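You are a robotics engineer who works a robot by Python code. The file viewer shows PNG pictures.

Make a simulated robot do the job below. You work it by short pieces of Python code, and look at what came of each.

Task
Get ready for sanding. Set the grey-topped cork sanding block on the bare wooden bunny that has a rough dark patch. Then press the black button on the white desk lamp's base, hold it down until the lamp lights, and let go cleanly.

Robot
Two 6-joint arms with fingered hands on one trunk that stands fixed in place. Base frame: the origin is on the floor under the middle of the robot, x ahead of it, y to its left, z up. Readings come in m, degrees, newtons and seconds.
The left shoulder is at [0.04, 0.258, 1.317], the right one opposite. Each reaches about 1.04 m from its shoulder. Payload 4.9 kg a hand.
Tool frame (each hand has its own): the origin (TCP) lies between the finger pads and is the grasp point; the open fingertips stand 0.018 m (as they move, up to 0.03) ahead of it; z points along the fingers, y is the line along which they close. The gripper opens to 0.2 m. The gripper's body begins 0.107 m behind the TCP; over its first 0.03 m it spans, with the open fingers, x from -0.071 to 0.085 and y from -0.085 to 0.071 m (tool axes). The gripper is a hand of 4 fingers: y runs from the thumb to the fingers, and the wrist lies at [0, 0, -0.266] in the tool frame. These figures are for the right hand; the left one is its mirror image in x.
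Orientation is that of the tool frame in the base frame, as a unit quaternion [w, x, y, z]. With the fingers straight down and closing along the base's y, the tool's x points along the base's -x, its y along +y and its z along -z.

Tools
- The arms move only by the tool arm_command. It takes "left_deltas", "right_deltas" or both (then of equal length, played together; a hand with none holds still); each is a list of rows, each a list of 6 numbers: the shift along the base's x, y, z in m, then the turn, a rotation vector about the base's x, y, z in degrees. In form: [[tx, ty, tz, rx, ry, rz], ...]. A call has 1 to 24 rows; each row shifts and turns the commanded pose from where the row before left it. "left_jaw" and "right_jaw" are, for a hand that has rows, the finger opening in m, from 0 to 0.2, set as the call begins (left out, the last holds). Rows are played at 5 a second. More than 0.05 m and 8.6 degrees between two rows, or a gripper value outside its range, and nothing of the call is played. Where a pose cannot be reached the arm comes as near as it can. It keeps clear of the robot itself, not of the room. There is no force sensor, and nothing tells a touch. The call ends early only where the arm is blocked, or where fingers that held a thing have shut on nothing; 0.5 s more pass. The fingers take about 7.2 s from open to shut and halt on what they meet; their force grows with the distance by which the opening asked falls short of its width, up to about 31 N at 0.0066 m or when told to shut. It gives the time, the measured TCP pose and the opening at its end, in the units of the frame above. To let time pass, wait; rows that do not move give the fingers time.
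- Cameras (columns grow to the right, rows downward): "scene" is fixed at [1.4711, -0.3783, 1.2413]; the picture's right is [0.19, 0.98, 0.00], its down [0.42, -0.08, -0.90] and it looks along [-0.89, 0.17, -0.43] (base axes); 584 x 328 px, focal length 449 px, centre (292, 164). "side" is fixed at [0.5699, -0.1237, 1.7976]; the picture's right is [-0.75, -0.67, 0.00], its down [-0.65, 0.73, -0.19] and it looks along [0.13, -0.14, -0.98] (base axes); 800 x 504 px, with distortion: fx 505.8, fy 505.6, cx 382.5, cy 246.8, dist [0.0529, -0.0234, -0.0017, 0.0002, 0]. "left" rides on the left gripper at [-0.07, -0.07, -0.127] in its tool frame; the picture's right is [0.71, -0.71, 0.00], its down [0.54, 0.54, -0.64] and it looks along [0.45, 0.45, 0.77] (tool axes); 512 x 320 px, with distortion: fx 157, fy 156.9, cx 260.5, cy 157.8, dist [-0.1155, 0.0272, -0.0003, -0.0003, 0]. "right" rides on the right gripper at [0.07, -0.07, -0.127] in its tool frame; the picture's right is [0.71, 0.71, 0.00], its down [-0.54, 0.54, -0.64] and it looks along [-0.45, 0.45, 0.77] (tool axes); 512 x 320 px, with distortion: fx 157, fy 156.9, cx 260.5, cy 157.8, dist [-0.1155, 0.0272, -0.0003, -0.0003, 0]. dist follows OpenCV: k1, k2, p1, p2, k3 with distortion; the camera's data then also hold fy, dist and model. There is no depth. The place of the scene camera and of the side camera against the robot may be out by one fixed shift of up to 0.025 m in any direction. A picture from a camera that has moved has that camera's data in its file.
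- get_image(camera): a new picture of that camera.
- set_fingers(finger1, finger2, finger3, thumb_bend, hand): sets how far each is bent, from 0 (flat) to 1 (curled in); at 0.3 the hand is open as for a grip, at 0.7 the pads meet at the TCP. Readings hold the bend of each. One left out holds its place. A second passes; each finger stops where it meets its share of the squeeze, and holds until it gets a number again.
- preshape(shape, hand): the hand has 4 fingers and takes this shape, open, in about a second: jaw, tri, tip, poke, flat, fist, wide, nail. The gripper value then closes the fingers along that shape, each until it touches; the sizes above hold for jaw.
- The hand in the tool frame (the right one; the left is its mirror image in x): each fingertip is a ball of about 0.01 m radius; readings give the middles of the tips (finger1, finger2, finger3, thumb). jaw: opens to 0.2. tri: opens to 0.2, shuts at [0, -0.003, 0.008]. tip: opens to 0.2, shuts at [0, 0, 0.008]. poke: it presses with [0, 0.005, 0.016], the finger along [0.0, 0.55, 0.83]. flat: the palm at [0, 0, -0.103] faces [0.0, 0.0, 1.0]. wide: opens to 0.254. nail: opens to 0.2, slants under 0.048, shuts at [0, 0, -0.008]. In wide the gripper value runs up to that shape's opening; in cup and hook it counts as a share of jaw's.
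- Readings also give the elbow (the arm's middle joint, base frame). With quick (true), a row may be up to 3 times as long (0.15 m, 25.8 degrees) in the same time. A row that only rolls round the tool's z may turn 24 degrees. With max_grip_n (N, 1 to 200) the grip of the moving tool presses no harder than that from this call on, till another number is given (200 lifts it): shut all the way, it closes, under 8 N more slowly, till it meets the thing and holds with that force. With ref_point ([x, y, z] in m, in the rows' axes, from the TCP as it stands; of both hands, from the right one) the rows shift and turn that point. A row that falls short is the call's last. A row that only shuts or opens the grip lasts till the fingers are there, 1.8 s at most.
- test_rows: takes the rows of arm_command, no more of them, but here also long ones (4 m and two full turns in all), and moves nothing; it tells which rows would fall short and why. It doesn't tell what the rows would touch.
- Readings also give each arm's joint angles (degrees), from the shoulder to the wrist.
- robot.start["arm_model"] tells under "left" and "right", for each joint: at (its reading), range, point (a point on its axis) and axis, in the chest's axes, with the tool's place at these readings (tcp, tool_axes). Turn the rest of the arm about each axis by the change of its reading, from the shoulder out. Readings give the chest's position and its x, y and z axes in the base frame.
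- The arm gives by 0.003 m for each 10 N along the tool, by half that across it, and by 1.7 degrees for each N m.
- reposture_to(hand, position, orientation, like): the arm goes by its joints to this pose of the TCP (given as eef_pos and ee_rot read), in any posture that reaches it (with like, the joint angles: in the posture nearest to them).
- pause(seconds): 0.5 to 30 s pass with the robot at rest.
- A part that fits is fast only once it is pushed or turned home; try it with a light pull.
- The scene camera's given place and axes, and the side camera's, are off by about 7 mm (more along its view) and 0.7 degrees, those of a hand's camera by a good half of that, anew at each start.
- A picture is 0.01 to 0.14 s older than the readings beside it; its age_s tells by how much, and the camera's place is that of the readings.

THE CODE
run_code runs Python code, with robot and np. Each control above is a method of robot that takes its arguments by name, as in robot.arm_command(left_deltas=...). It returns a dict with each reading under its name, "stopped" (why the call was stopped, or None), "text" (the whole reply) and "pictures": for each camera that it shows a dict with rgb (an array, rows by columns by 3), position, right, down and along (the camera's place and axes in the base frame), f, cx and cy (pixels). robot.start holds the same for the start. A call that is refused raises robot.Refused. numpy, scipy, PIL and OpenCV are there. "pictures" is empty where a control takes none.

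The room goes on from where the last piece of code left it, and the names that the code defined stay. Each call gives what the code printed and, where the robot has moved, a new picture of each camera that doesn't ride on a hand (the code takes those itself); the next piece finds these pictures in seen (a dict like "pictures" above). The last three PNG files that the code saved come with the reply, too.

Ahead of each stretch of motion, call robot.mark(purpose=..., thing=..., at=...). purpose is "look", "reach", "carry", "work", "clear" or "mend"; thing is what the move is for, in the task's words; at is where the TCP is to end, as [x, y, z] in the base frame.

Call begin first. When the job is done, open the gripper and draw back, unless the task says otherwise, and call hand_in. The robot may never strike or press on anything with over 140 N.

Request:
begin()

```text
The code runs in /workdir/runs/start0.
time_s: 0.0
left_eef_pos: [0.7351, 0.2581, 0.8944]
left_ee_rot: [-0.001, 0.0, 1.0, 0.001]
left_width: 0.1997
left_shape: jaw
left_bend: [0.3, 0.3, 0.3, 0.3]
left_fingertips: [[-0.1103, -0.0001, 0.0083], [0.0006, 0.11, 0.0084], [0.1096, -0.0003, 0.0082], [0.0003, -0.1104, 0.0078]]
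left_joint angles: [48.8, 0.0, 0.0, 55.2, 47.5, -130.9, 137.6]
left_elbow: [0.3435, 0.257, 1.0963]
right_eef_pos: [0.4857, -0.553, 1.0637]
right_ee_rot: [0.0, 0.253, 0.968, 0.0]
right_width: 0.1996
right_shape: jaw
right_bend: [0.3, 0.3, 0.3, 0.3]
right_fingertips: [[0.1091, 0.0002, 0.0079], [0.0003, 0.109, 0.0079], [-0.1097, -0.0004, 0.0082], [0.0009, -0.1105, 0.008]]
right_joint angles: [-14.8, 113.0, 0.0, 102.2, -94.7, 83.9, 106.8]
right_elbow: [0.1078, -0.6003, 1.4497]
chest position: [0.0006, -0.0004, 1.3173]
chest axes: [[1.0, 0.0, 0.0], [0.0, 1.0, 0.0], [0.0, 0.0, 1.0]]
at 0 s; pictures: scene, side
```

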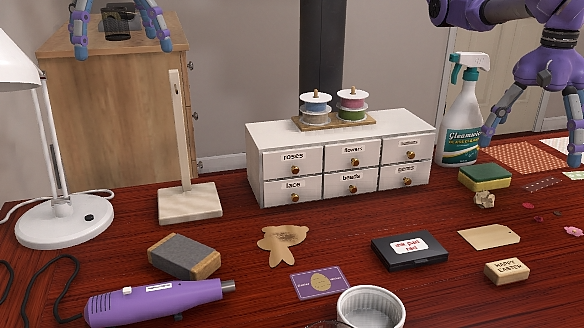

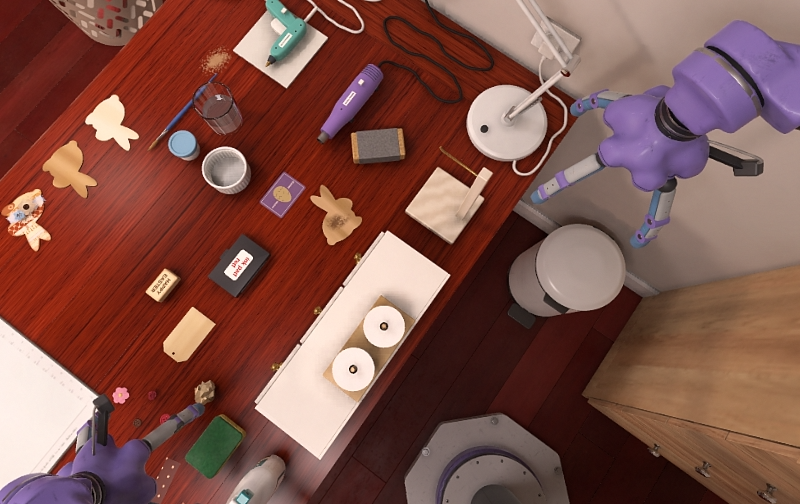

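```python
import cv2, json
from PIL import Image
print(robot.start.keys())
print(robot.start['text'])
P=robot.start['pictures']
for k,v in P.items():
    print(k,{a:(b if a!='rgb' else b.shape) for a,b in v.items()})
print(robot.start['arm_model'])
def crop(im,x0,y0,x1,y1,s,name):
    c=cv2.resize(np.array(im)[y0:y1,x0:x1],None,fx=s,fy=s,interpolation=cv2.INTER_CUBIC)
    Image.fromarray(c).save(name)
crop(P['side']['rgb'],280,50,600,280,4,'a.png')
crop(P['scene']['rgb'],0,0,330,328,4,'b.png')
```

```text
dict_keys(['stopped', 'text', 'time_s', 'left_eef_pos', 'left_ee_rot', 'left_width', 'left_shape', 'left_bend', 'left_fingertips', 'left_joint angles', 'left_elbow', 'right_eef_pos', 'right_ee_rot', 'right_width', 'right_shape', 'right_bend', 'right_fingertips', 'right_joint angles', 'right_elbow', 'chest position', 'chest axes', 'pictures', 'arm_model'])
time_s: 0.0
left_eef_pos: [0.7351, 0.2581, 0.8944]
left_ee_rot: [-0.001, 0.0, 1.0, 0.001]
left_width: 0.1997
left_shape: jaw
left_bend: [0.3, 0.3, 0.3, 0.3]
left_fingertips: [[-0.1103, -0.0001, 0.0083], [0.0006, 0.11, 0.0084], [0.1096, -0.0003, 0.0082], [0.0003, -0.1104, 0.0078]]
left_joint angles: [48.8, 0.0, 0.0, 55.2, 47.5, -130.9, 137.6]
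left_elbow: [0.3435, 0.257, 1.0963]
right_eef_pos: [0.4857, -0.553, 1.0637]
right_ee_rot: [0.0, 0.253, 0.968, 0.0]
right_width: 0.1996
right_shape: jaw
right_bend: [0.3, 0.3, 0.3, 0.3]
right_fingertips: [[0.1091, 0.0002, 0.0079], [0.0003, 0.109, 0.0079], [-0.1097, -0.0004, 0.0082], [0.0009, -0.1105, 0.008]]
right_joint angles: [-14.8, 113.0, 0.0, 102.2, -94.7, 83.9, 106.8]
right_elbow: [0.1078, -0.6003, 1.4497]
chest position: [0.0006, -0.0004, 1.3173]
chest axes: [[1.0, 0.0, 0.0], [0.0, 1.0, 0.0], [0.0, 0.0, 1.0]]
scene {'position': array([ 1.4711, -0.3783,  1.2413]), 'right': array([0.188 , 0.9822, 0.    ]), 'down': array([ 0.422 , -0.0807, -0.903 ]), 'along': array([-0.8869,  0.1697, -0.4296]), 'f': 449.2, 'cx': 292.0, 'cy': 164.0, 'age_s': 0.029, 'rgb': (328, 584, 3)}
right {'position': array([ 0.39  , -0.5812,  1.1885]), 'right': array([-2.722e-01,  9.622e-01, -5.000e-04]), 'down': array([0.7365, 0.2087, 0.6435]), 'along': array([ 0.6193,  0.1748, -0.7655]), 'f': 157.0, 'cx': 260.5, 'cy': 157.8, 'fy': 156.9, 'dist': array([-0.1155,  0.0272, -0.0003, -0.0003,  0.    ]), 'model': 'radial', 'age_s': 0.048, 'rgb': (320, 512, 3)}
left {'position': array([0.8045, 0.1898, 1.0205]), 'right': array([-0.7072, -0.7071,  0.0011]), 'down': array([-0.5411,  0.5423,  0.6427]), 'along': array([-0.455 ,  0.4539, -0.7661]), 'f': 157.0, 'cx': 260.5, 'cy': 157.8, 'fy': 156.9, 'dist': array([-0.1155,  0.0272, -0.0003, -0.0003,  0.    ]), 'model': 'radial', 'age_s': 0.043, 'rgb': (320, 512, 3)}
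side {'position': array([ 0.5699, -0.1237,  1.7976]), 'right': array([-0.7454, -0.6667,  0.    ]), 'down': array([-0.6541,  0.7313, -0.1935]), 'along': array([ 0.129 , -0.1442, -0.9811]), 'f': 505.8, 'cx': 382.5, 'cy': 246.8, 'fy': 505.6, 'dist': array([ 0.0529, -0.0234, -0.0017,  0.0002,  0.    ]), 'model': 'radial', 'age_s': 0.048, 'rgb': (504, 800, 3)}
{'left': {'at': [48.76, -0.01, 0.0, 55.19, 47.53, -130.92, 137.57], 'range': [[-66.0, 170.0], [-23.0, 147.0], [0.0, 0.0], [2.0, 144.0], [-164.0, 164.0], [-164.0, 164.0], [-172.0, 172.0]], 'point': [[0.04, 0.1817, 0.0], [0.04, 0.2581, 0.0], [0.1242, 0.2581, -0.0738], [0.3422, 0.258, -0.2214], [0.4736, 0.258, -0.2225], [0.7362, 0.2579, -0.1573], [0.7362, 0.258, -0.2123]], 'axis': [[0.0, -1.0, 0.0], [0.6593, 0.0, 0.7519], [0.0, 0.0, 0.0], [-0.0002, -1.0, 0.0002], [-0.9705, 0.0002, -0.241], [-0.6395, -0.5845, 0.4995], [0.0, -0.0012, 1.0]], 'slides': [False, False, False, False, False, False, False], 'tcp': [0.7362, 0.2583, -0.423], 'tool_axes': [[-1.0, 0.0006, 0.0], [0.0006, 1.0, 0.0012], [0.0, 0.0012, -1.0]]}, 'right': {'at': [-14.81, 112.96, 0.0, 102.15, -94.74, 83.94, 106.83], 'range': [[-66.0, 170.0], [-23.0, 147.0], [0.0, 0.0], [2.0, 144.0], [-164.0, 164.0], [-164.0, 164.0], [-172.0, 172.0]], 'point': [[0.04, -0.1817, 0.0], [0.04, -0.2581, 0.0], [0.0512, -0.3612, 0.0422], [0.1089, -0.6017, 0.1324], [0.2364, -0.6065, 0.1007], [0.4864, -0.5541, 0.0116], [0.4864, -0.5541, -0.0434]], 'axis': [[0.0, -1.0, 0.0], [-0.9668, 0.0, 0.2557], [0.0, 0.0, 0.0], [0.2354, 0.3901, 0.8902], [0.9241, 0.1939, -0.3294], [0.1856, 0.8459, -0.5001], [0.0, 0.0001, -1.0]], 'slides': [False, False, False, False, False, False, False], 'tcp': [0.4864, -0.5541, -0.2541], 'tool_axes': [[-0.8729, 0.4879, 0.0], [0.4879, 0.8729, 0.0001], [0.0, 0.0001, -1.0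]]}}
at 0 s; pictures: a.png, b.png
```

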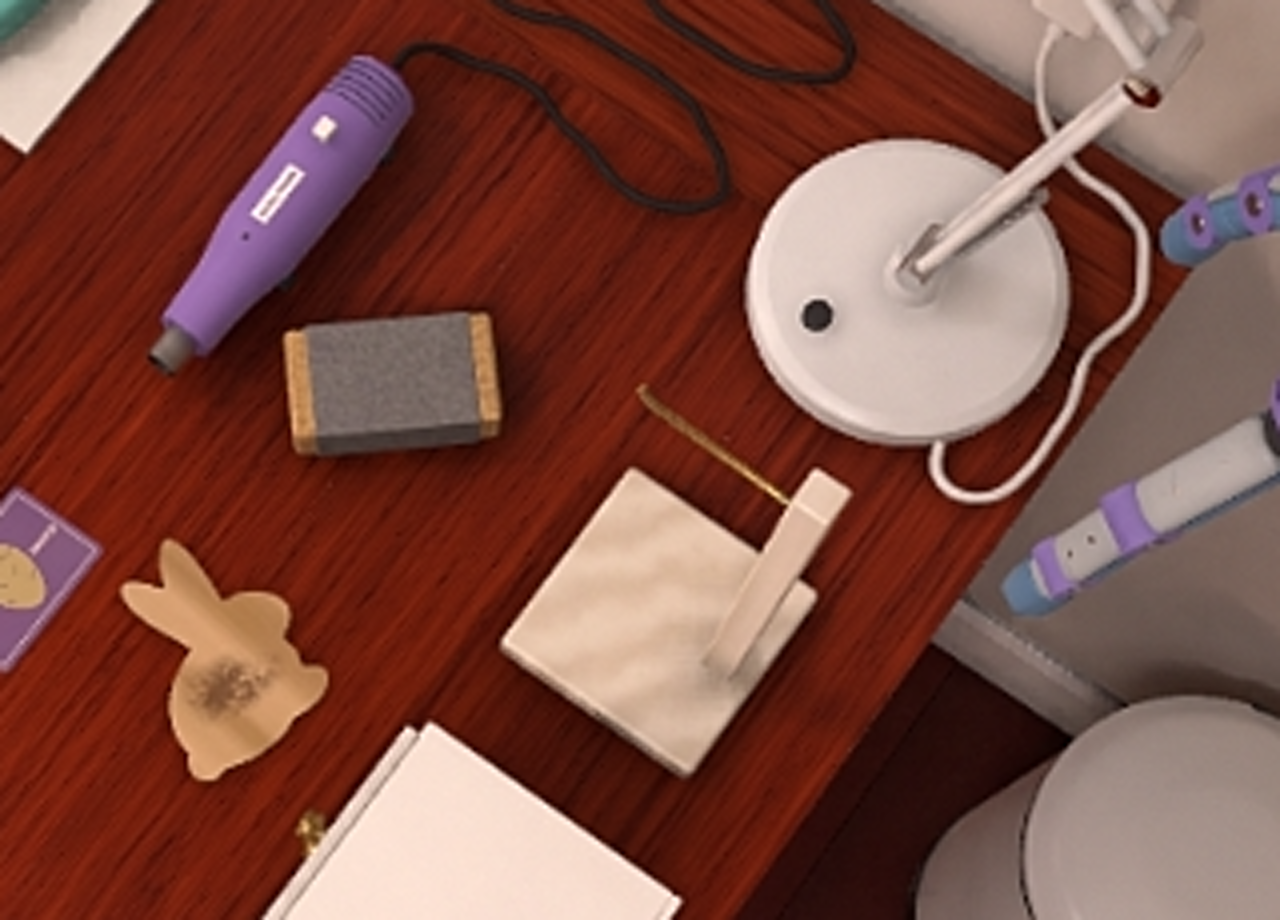

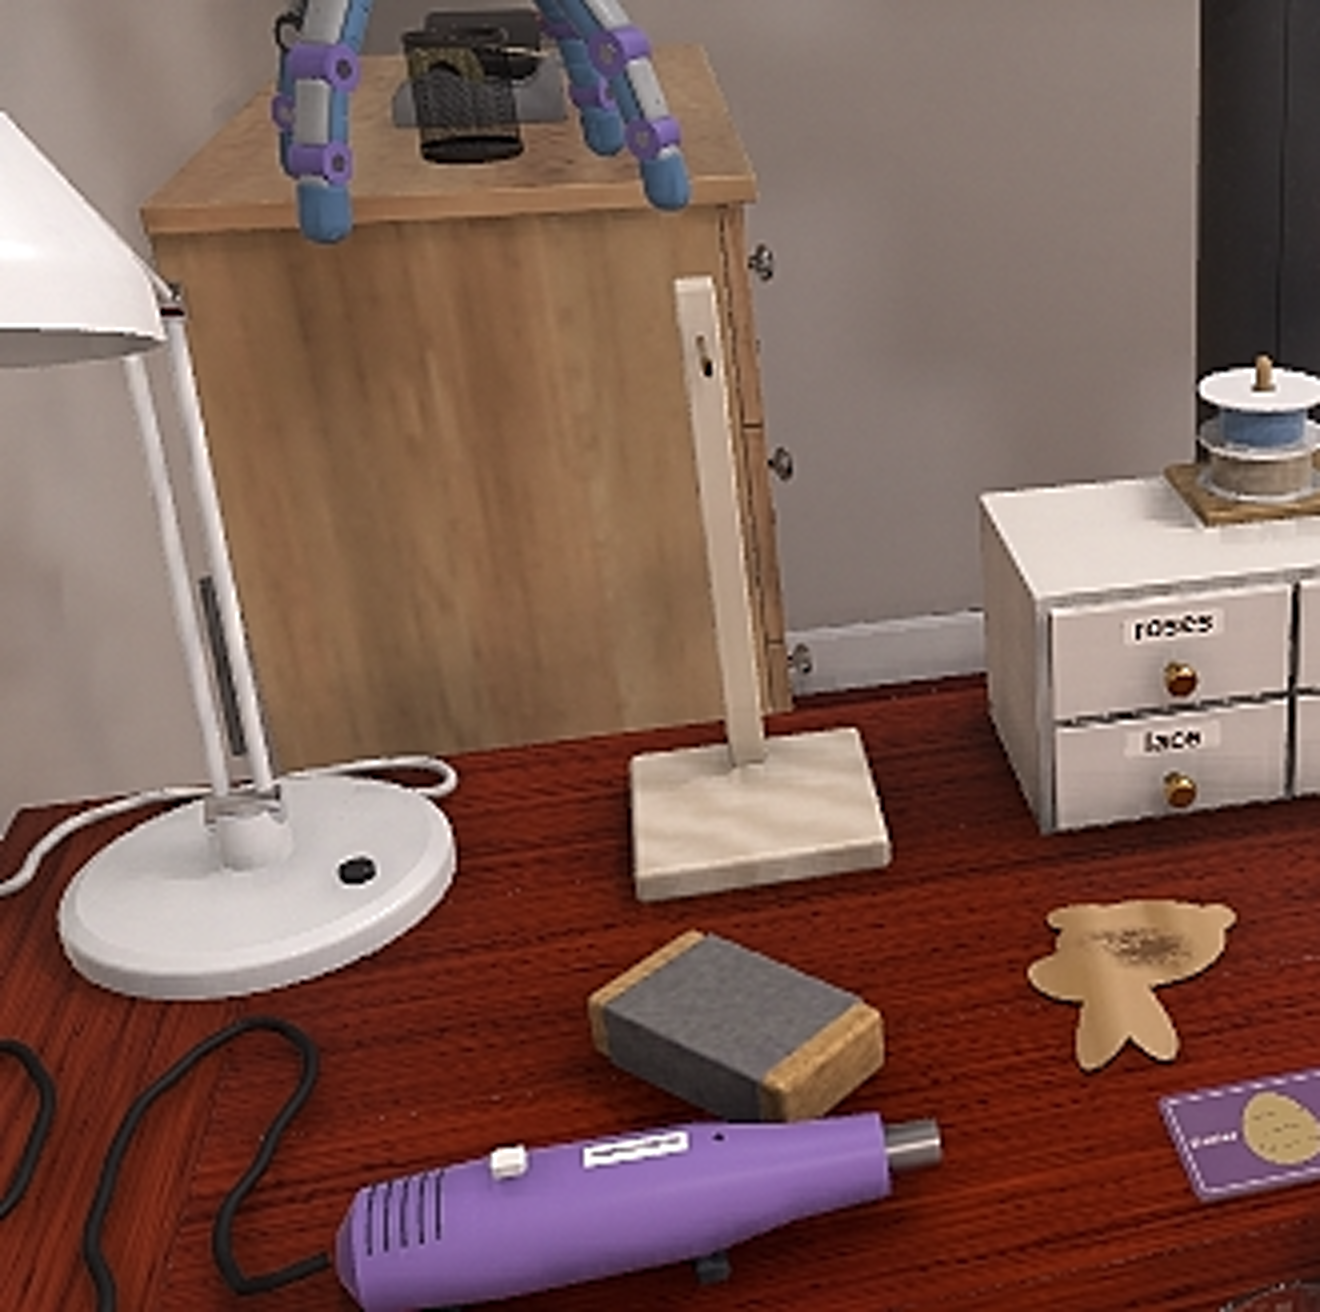

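```python
def ray(c,u,v):
    K=np.array([[c['f'],0,c['cx']],[0,c.get('fy',c['f']),c['cy']],[0,0,1.]])
    d=np.array(c.get('dist',np.zeros(5)),float)
    p=cv2.undistortPointsIter(np.array([[[u,v]]],float),K,d,None,None,(cv2.TERM_CRITERIA_COUNT|cv2.TERM_CRITERIA_EPS,100,1e-9))[0,0]
    r=p[0]*np.array(c['right'])+p[1]*np.array(c['down'])+np.array(c['along'])
    return np.array(c['position']),r/np.linalg.norm(r)
def proj(c,X):
    X=np.atleast_2d(np.array(X,float))-np.array(c['position'])
    Xc=np.stack([X@c['right'],X@c['down'],X@c['along']],1)
    K=np.array([[c['f'],0,c['cx']],[0,c.get('fy',c['f']),c['cy']],[0,0,1.]])
    d=np.array(c.get('dist',np.zeros(5)),float)
    return cv2.projectPoints(Xc,np.zeros(3),np.zeros(3),K,d)[0][:,0]
def tri(*obs):
    A=np.zeros((3,3));b=np.zeros(3);R=[]
    for c,u,v in obs:
        o,r=ray(c,u,v);M=np.eye(3)-np.outer(r,r);A+=M;b+=M@o;R.append((o,M))
    X=np.linalg.solve(A,b)
    return X,[float(np.linalg.norm(M@(X-o))) for o,M in R]
def onz(c,u,v,z):
    o,r=ray(c,u,v);return o+r*(z-o[2])/r[2]
np.set_printoptions(precision=4,suppress=True)
S=P['side'];C=P['scene']
def sa(x,y):return (S,280+(x+.5)/4-.5,50+(y+.5)/4-.5)
def cb(x,y):return (C,(x+.5)/4-.5,(y+.5)/4-.5)
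pairs={'button':((817,315),(357,868)),
'ear1':((168,540),(1088,1070)),'ear2':((123,587),(1170,1062)),'tail':((203,779),(1235,912)),
'patch':((225,686),(1145,945)),
'blk NE':((488,313),(590,998)),'blk NW':((285,331),(785,1087)),'blk SW':((293,437),(880,1010)),'blk SE':((501,420),(697,932)),
'post top':((818,478),(695,283)),
'stand a':((633,468),(637,880)),'stand b':((502,643),(890,845)),'stand c':((686,768),(857,730)),
'lamp elbow':((1140,92),(172,303)),
'drawer':((432,724),(1040,600)),'drawer2':((680,900),(982,495)),
'heat tip':((160,360),(938,1140)),'heat sw':((323,128),(508,1158))
}
for k,(a,b) in pairs.items():
    print(k,*tri(sa(*a),cb(*b)))
crop(P['right']['rgb'],0,0,512,320,3,'a.png')
crop(P['left']['rgb'],0,0,512,320,3,'b.png')
crop(P['side']['rgb'],0,60,200,260,5,'c.png')
```

```text
button [ 0.712  -0.607   0.7985] [0.005361897750777874, 0.005361897750777641]
ear1 [ 0.8881 -0.2942  0.7747] [0.006221851521291834, 0.006221851521291881]
ear2 [ 0.8881 -0.26    0.7738] [0.0064630065932053185, 0.006463006593205516]
tail [ 0.7866 -0.2111  0.7751] [0.00511163659990204, 0.005111636599902062]
patch [ 0.8107 -0.2562  0.7786] [0.006828599146635132, 0.00682859914663516]
blk NE [ 0.8403 -0.4914  0.8026] [0.005254570209964526, 0.005254570209964499]
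blk NW [ 0.9123 -0.4133  0.8029] [0.005634203807429428, 0.005634203807429523]
blk SW [ 0.8699 -0.3747  0.802 ] [0.006996854130821957, 0.006996854130821914]
blk SE [ 0.7965 -0.4519  0.8005] [0.00478656397852258, 0.00478656397852247]
post top [ 0.6333 -0.4355  1.0429] [0.0026279967001903177, 0.002627996700190545]
stand a [ 0.7302 -0.4825  0.7888] [0.005462483784885319, 0.005462483784885278]
stand b [ 0.7184 -0.3658  0.7877] [0.005334778610158277, 0.0053347786101584065]
stand c [ 0.6049 -0.3775  0.7925] [0.005219441235259712, 0.005219441235259778]
lamp elbow [ 0.6422 -0.6501  1.0438] [0.006560393302056667, 0.006560393302056338]
drawer [ 0.7    -0.2883  0.9022] [0.004439509199129556, 0.004439509199129497]
drawer2 [ 0.5639 -0.3018  0.9059] [0.005079946728705824, 0.005079946728705918]
heat tip [ 0.9503 -0.3586  0.8008] [0.005836193810247864, 0.005836193810247793]
heat sw [ 0.965  -0.5022  0.828 ] [0.005931304292960798, 0.005931304292960883]
at 0 s; pictures: a.png, b.png, c.png
```

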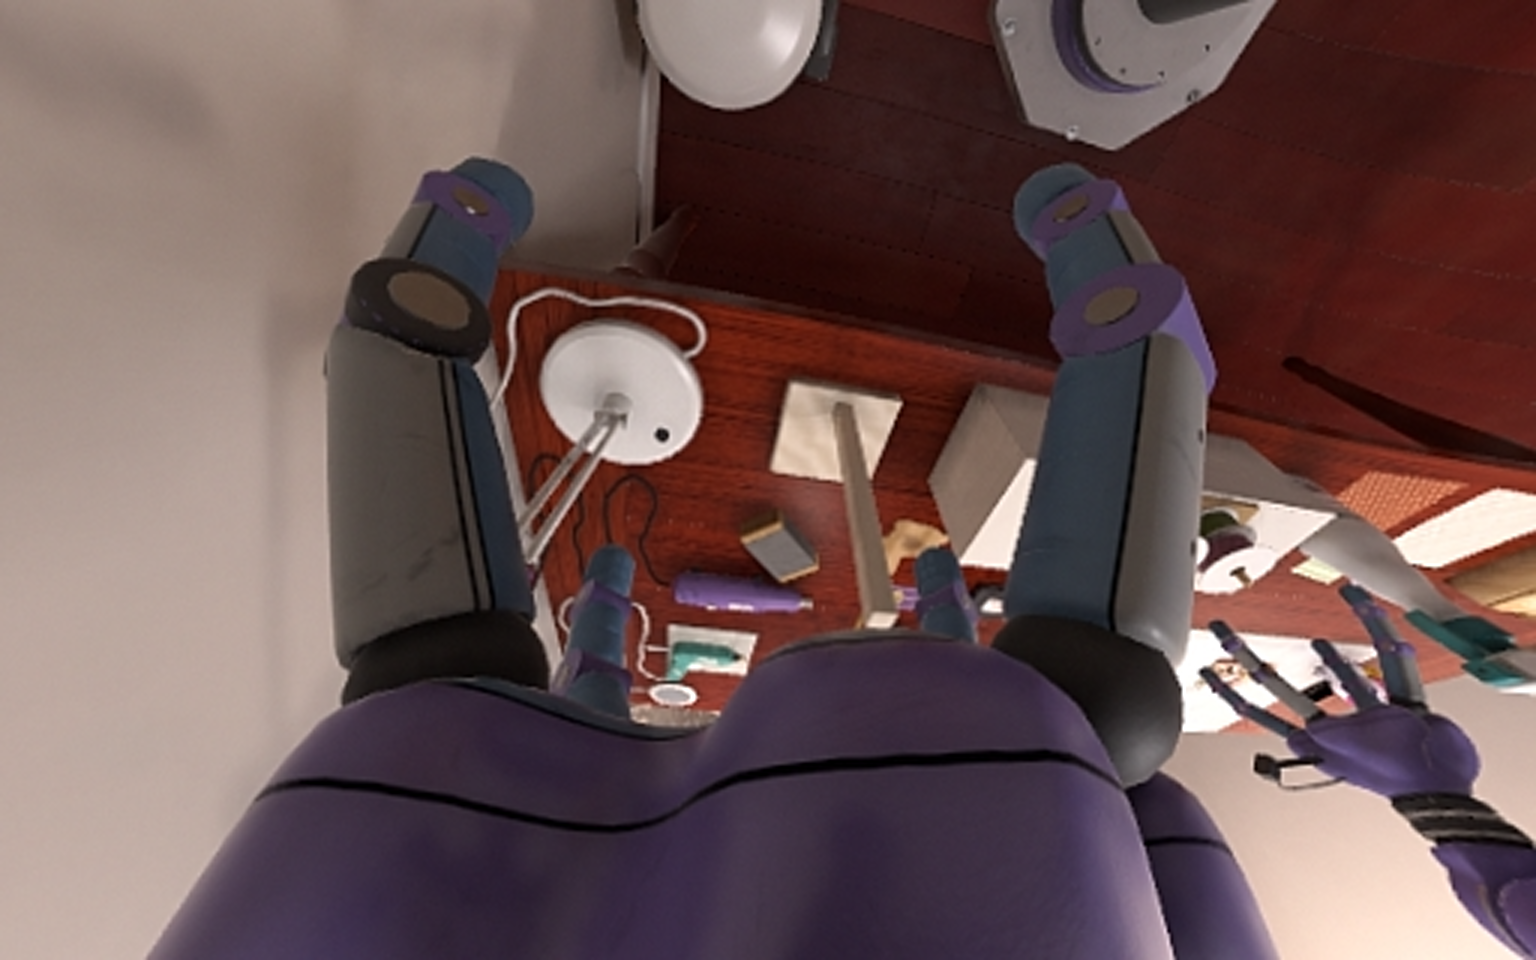

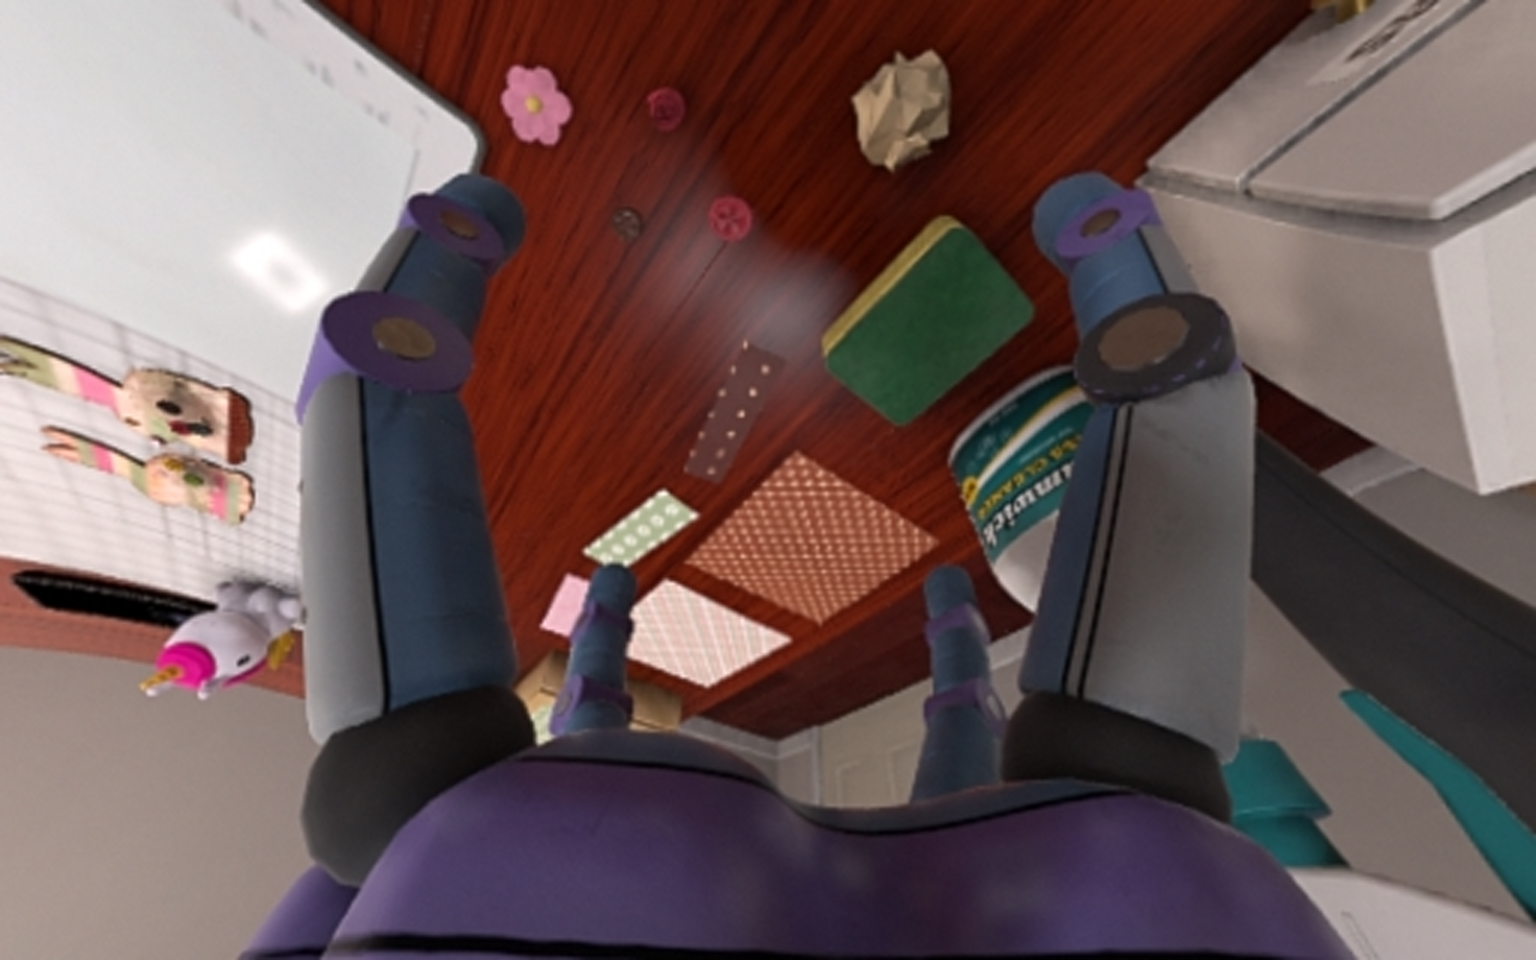

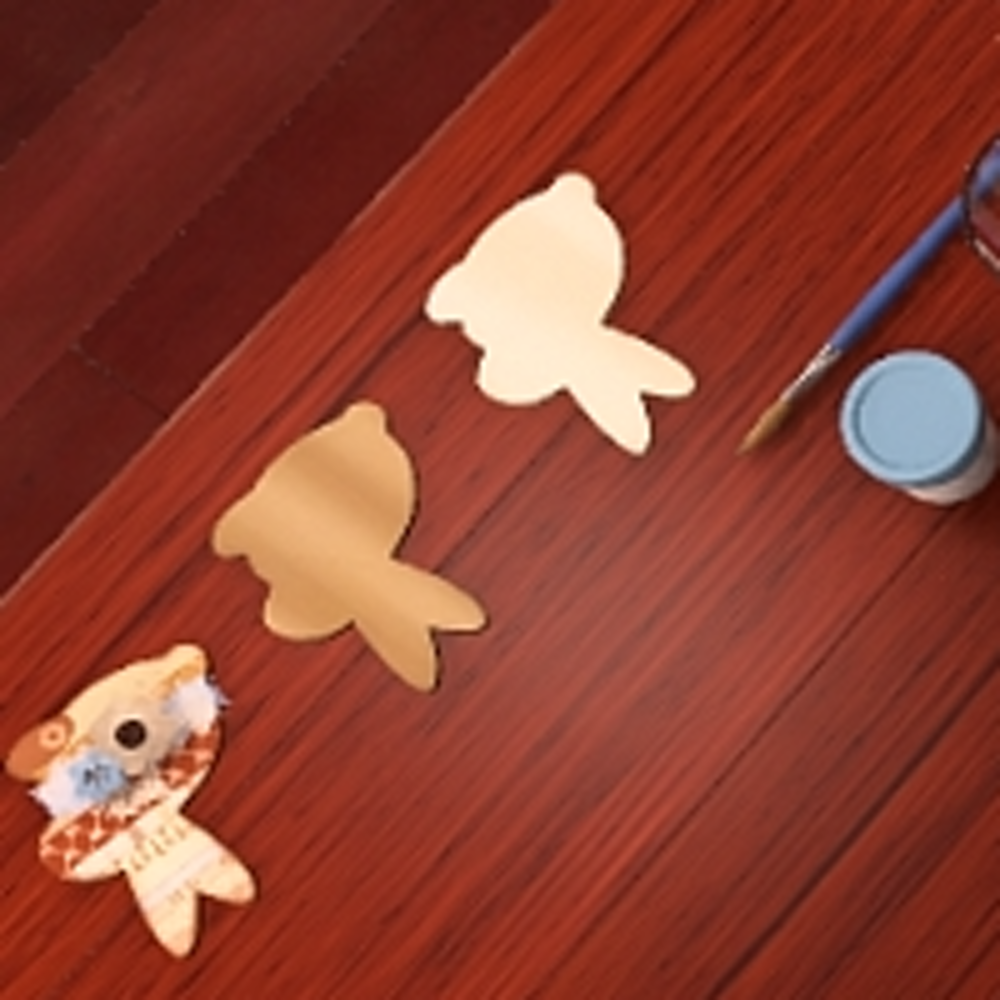

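```python
from scipy.spatial.transform import Rotation as Rot
def Rq(q): return Rot.from_quat([q[1],q[2],q[3],q[0]]).as_matrix()
def tips(r,h): return np.array(r[h+'_eef_pos'])+np.array(r[h+'_fingertips'])@Rq(r[h+'_ee_rot']).T
st=robot.start
TR=tips(st,'right');TL=tips(st,'left')
print(TR,TL)
def view(c,x0,y0,x1,y1,s,name,pts=None,grid=10):
    im=cv2.resize(np.array(c['rgb'])[y0:y1,x0:x1],None,fx=s,fy=s,interpolation=cv2.INTER_CUBIC)
    if grid:
        for x in range((x0//grid+1)*grid,x1,grid):
            X=int((x-x0+.5)*s);cv2.line(im,(X,0),(X,8),(0,255,0),1);cv2.putText(im,str(x),(X-12,20),0,.35,(0,255,0),1)
        for y in range((y0//grid+1)*grid,y1,grid):
            Y=int((y-y0+.5)*s);cv2.line(im,(0,Y),(8,Y),(0,255,0),1);cv2.putText(im,str(y),(10,Y+4),0,.35,(0,255,0),1)
    if pts is not None:
        for u,v in proj(c,pts):
            if abs(u)<5000 and abs(v)<5000: cv2.drawMarker(im,(int((u-x0+.5)*s),int((v-y0+.5)*s)),(0,255,0),cv2.MARKER_CROSS,9,1)
    if name: Image.fromarray(im).save(name)
    return im
print(proj(S,TR),proj(S,TL),proj(C,TR),proj(C,TL),proj(P['right'],TR),proj(P['right'],TL))
view(S,510,80,690,260,6,'a.png',TR)
a=view(C,55,0,195,75,8,None,TR);b=view(C,444,100,584,180,8,None,TL)
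Image.fromarray(np.vstack([a,b])).save('b.png')
view(S,60,370,260,504,6,'c.png',TL)
```

```text
[[ 0.3907 -0.4994  1.0558]
 [ 0.5388 -0.4578  1.0558]
 [ 0.5812 -0.607   1.0555]
 [ 0.4308 -0.6489  1.0557]] [[0.8454 0.258  0.8859]
 [0.7345 0.3681 0.8862]
 [0.6255 0.2578 0.8864]
 [0.7348 0.1477 0.8864]]
[[641.708  237.1402]
 [544.6484 193.7056]
 [583.5029 107.5392]
 [679.7331 148.5596]] [[112.6611 408.0301]
 [107.3194 507.8982]
 [203.1617 500.4533]
 [205.5158 402.0653]] [[149.7801  40.9616]
 [164.568   53.5861]
 [ 79.9408  61.5775]
 [ 75.3025  46.7928]] [[571.4244 167.0521]
 [578.4463 139.6969]
 [499.095  124.9981]
 [481.8784 147.5929]] [[358.5953  73.057 ]
 [316.4071 193.4213]
 [205.6849 193.3161]
 [164.2488  70.078 ]] [[405.8971 224.8835]
 [445.2275 215.6801]
 [455.6863 198.1711]
 [409.9245 209.7713]]
at 0 s; pictures: a.png, b.png, c.png
```

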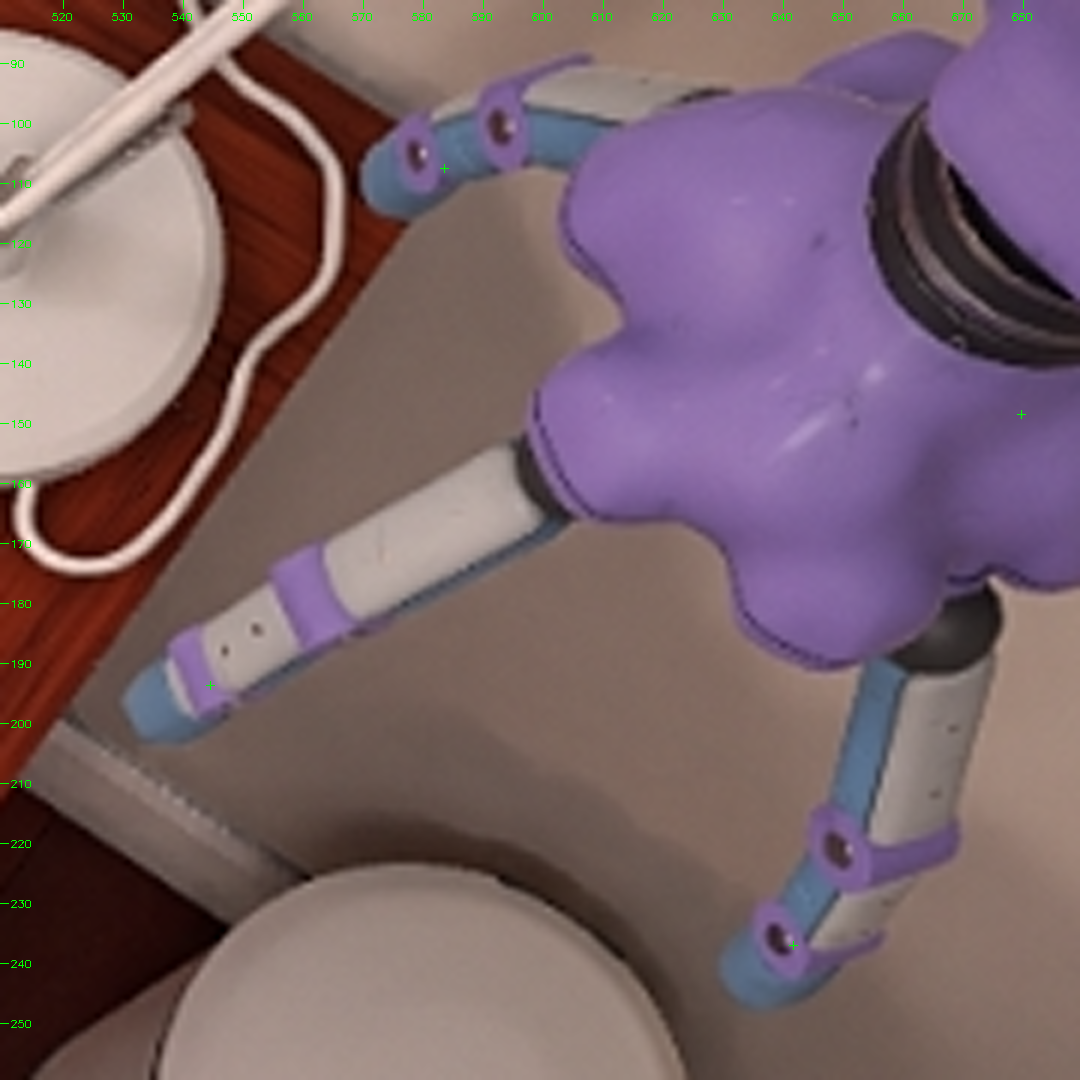

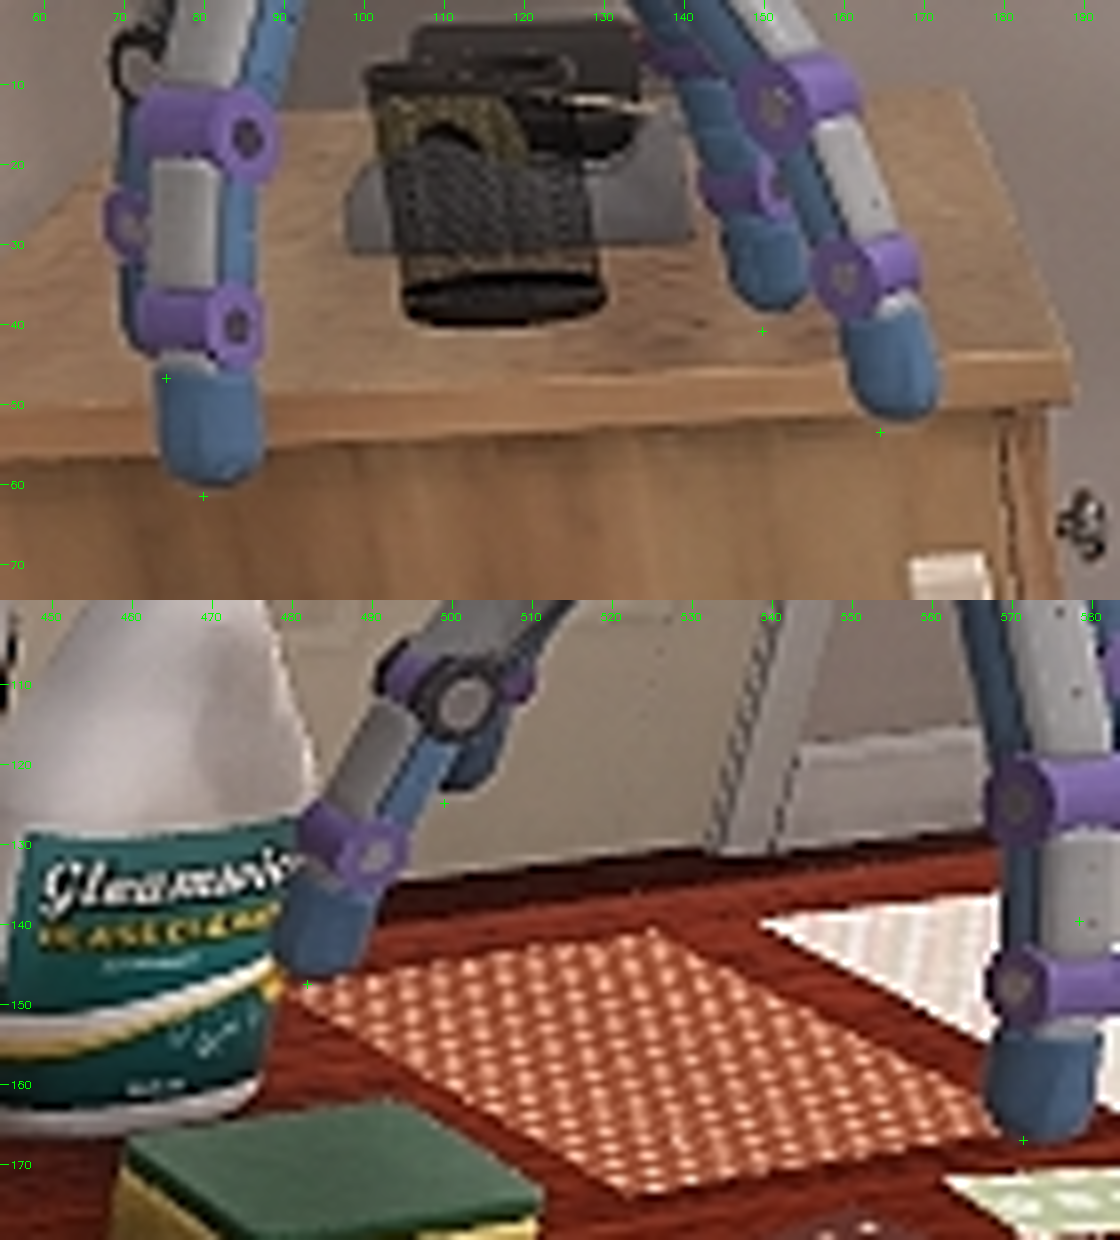

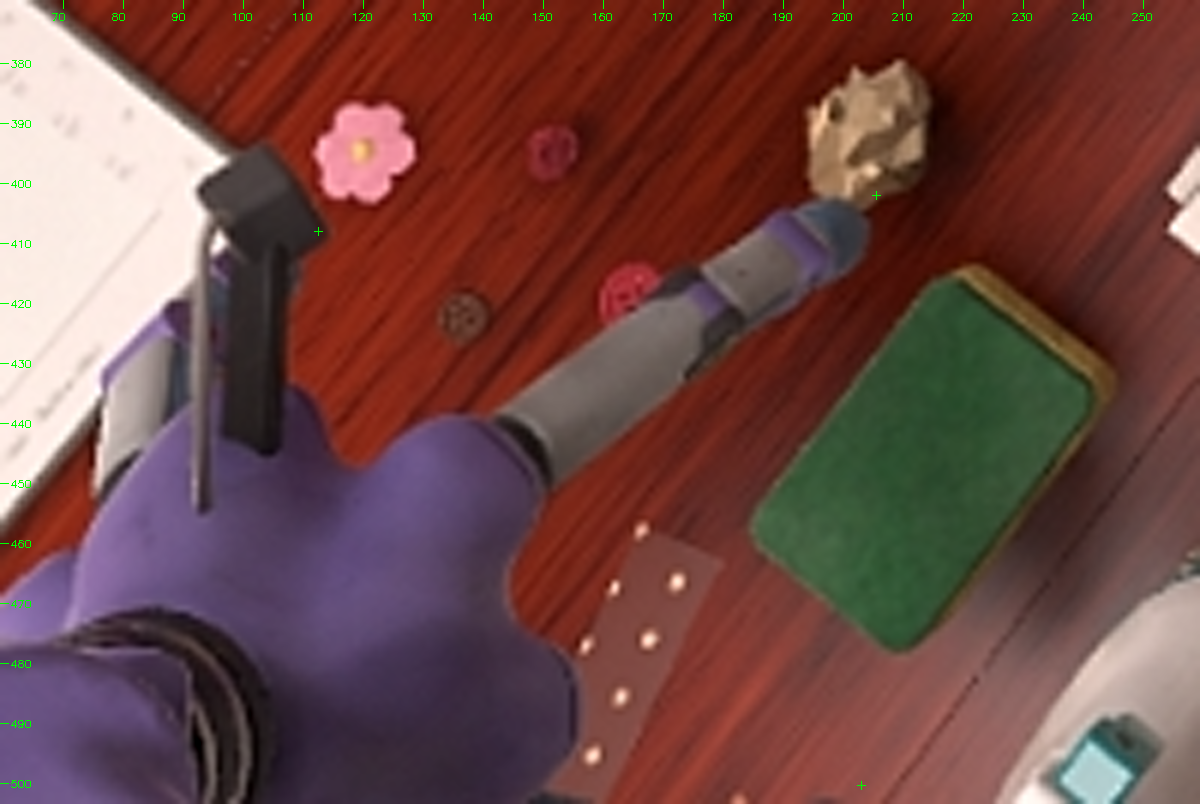

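```python
view(P['right'],160,85,340,240,7,'a.png',TR)
view(C,430,130,584,300,7,'b.png')
a=view(S,300,115,420,255,7,None); b=view(C,140,215,320,290,7,None)
im=np.zeros((a.shape[0]+b.shape[0],max(a.shape[1],b.shape[1]),3),np.uint8);im[:a.shape[0],:a.shape[1]]=a;im[a.shape[0]:,:b.shape[1]]=b
Image.fromarray(im).save('c.png')
```

```text
at 0 s; pictures: a.png, b.png, c.png
```

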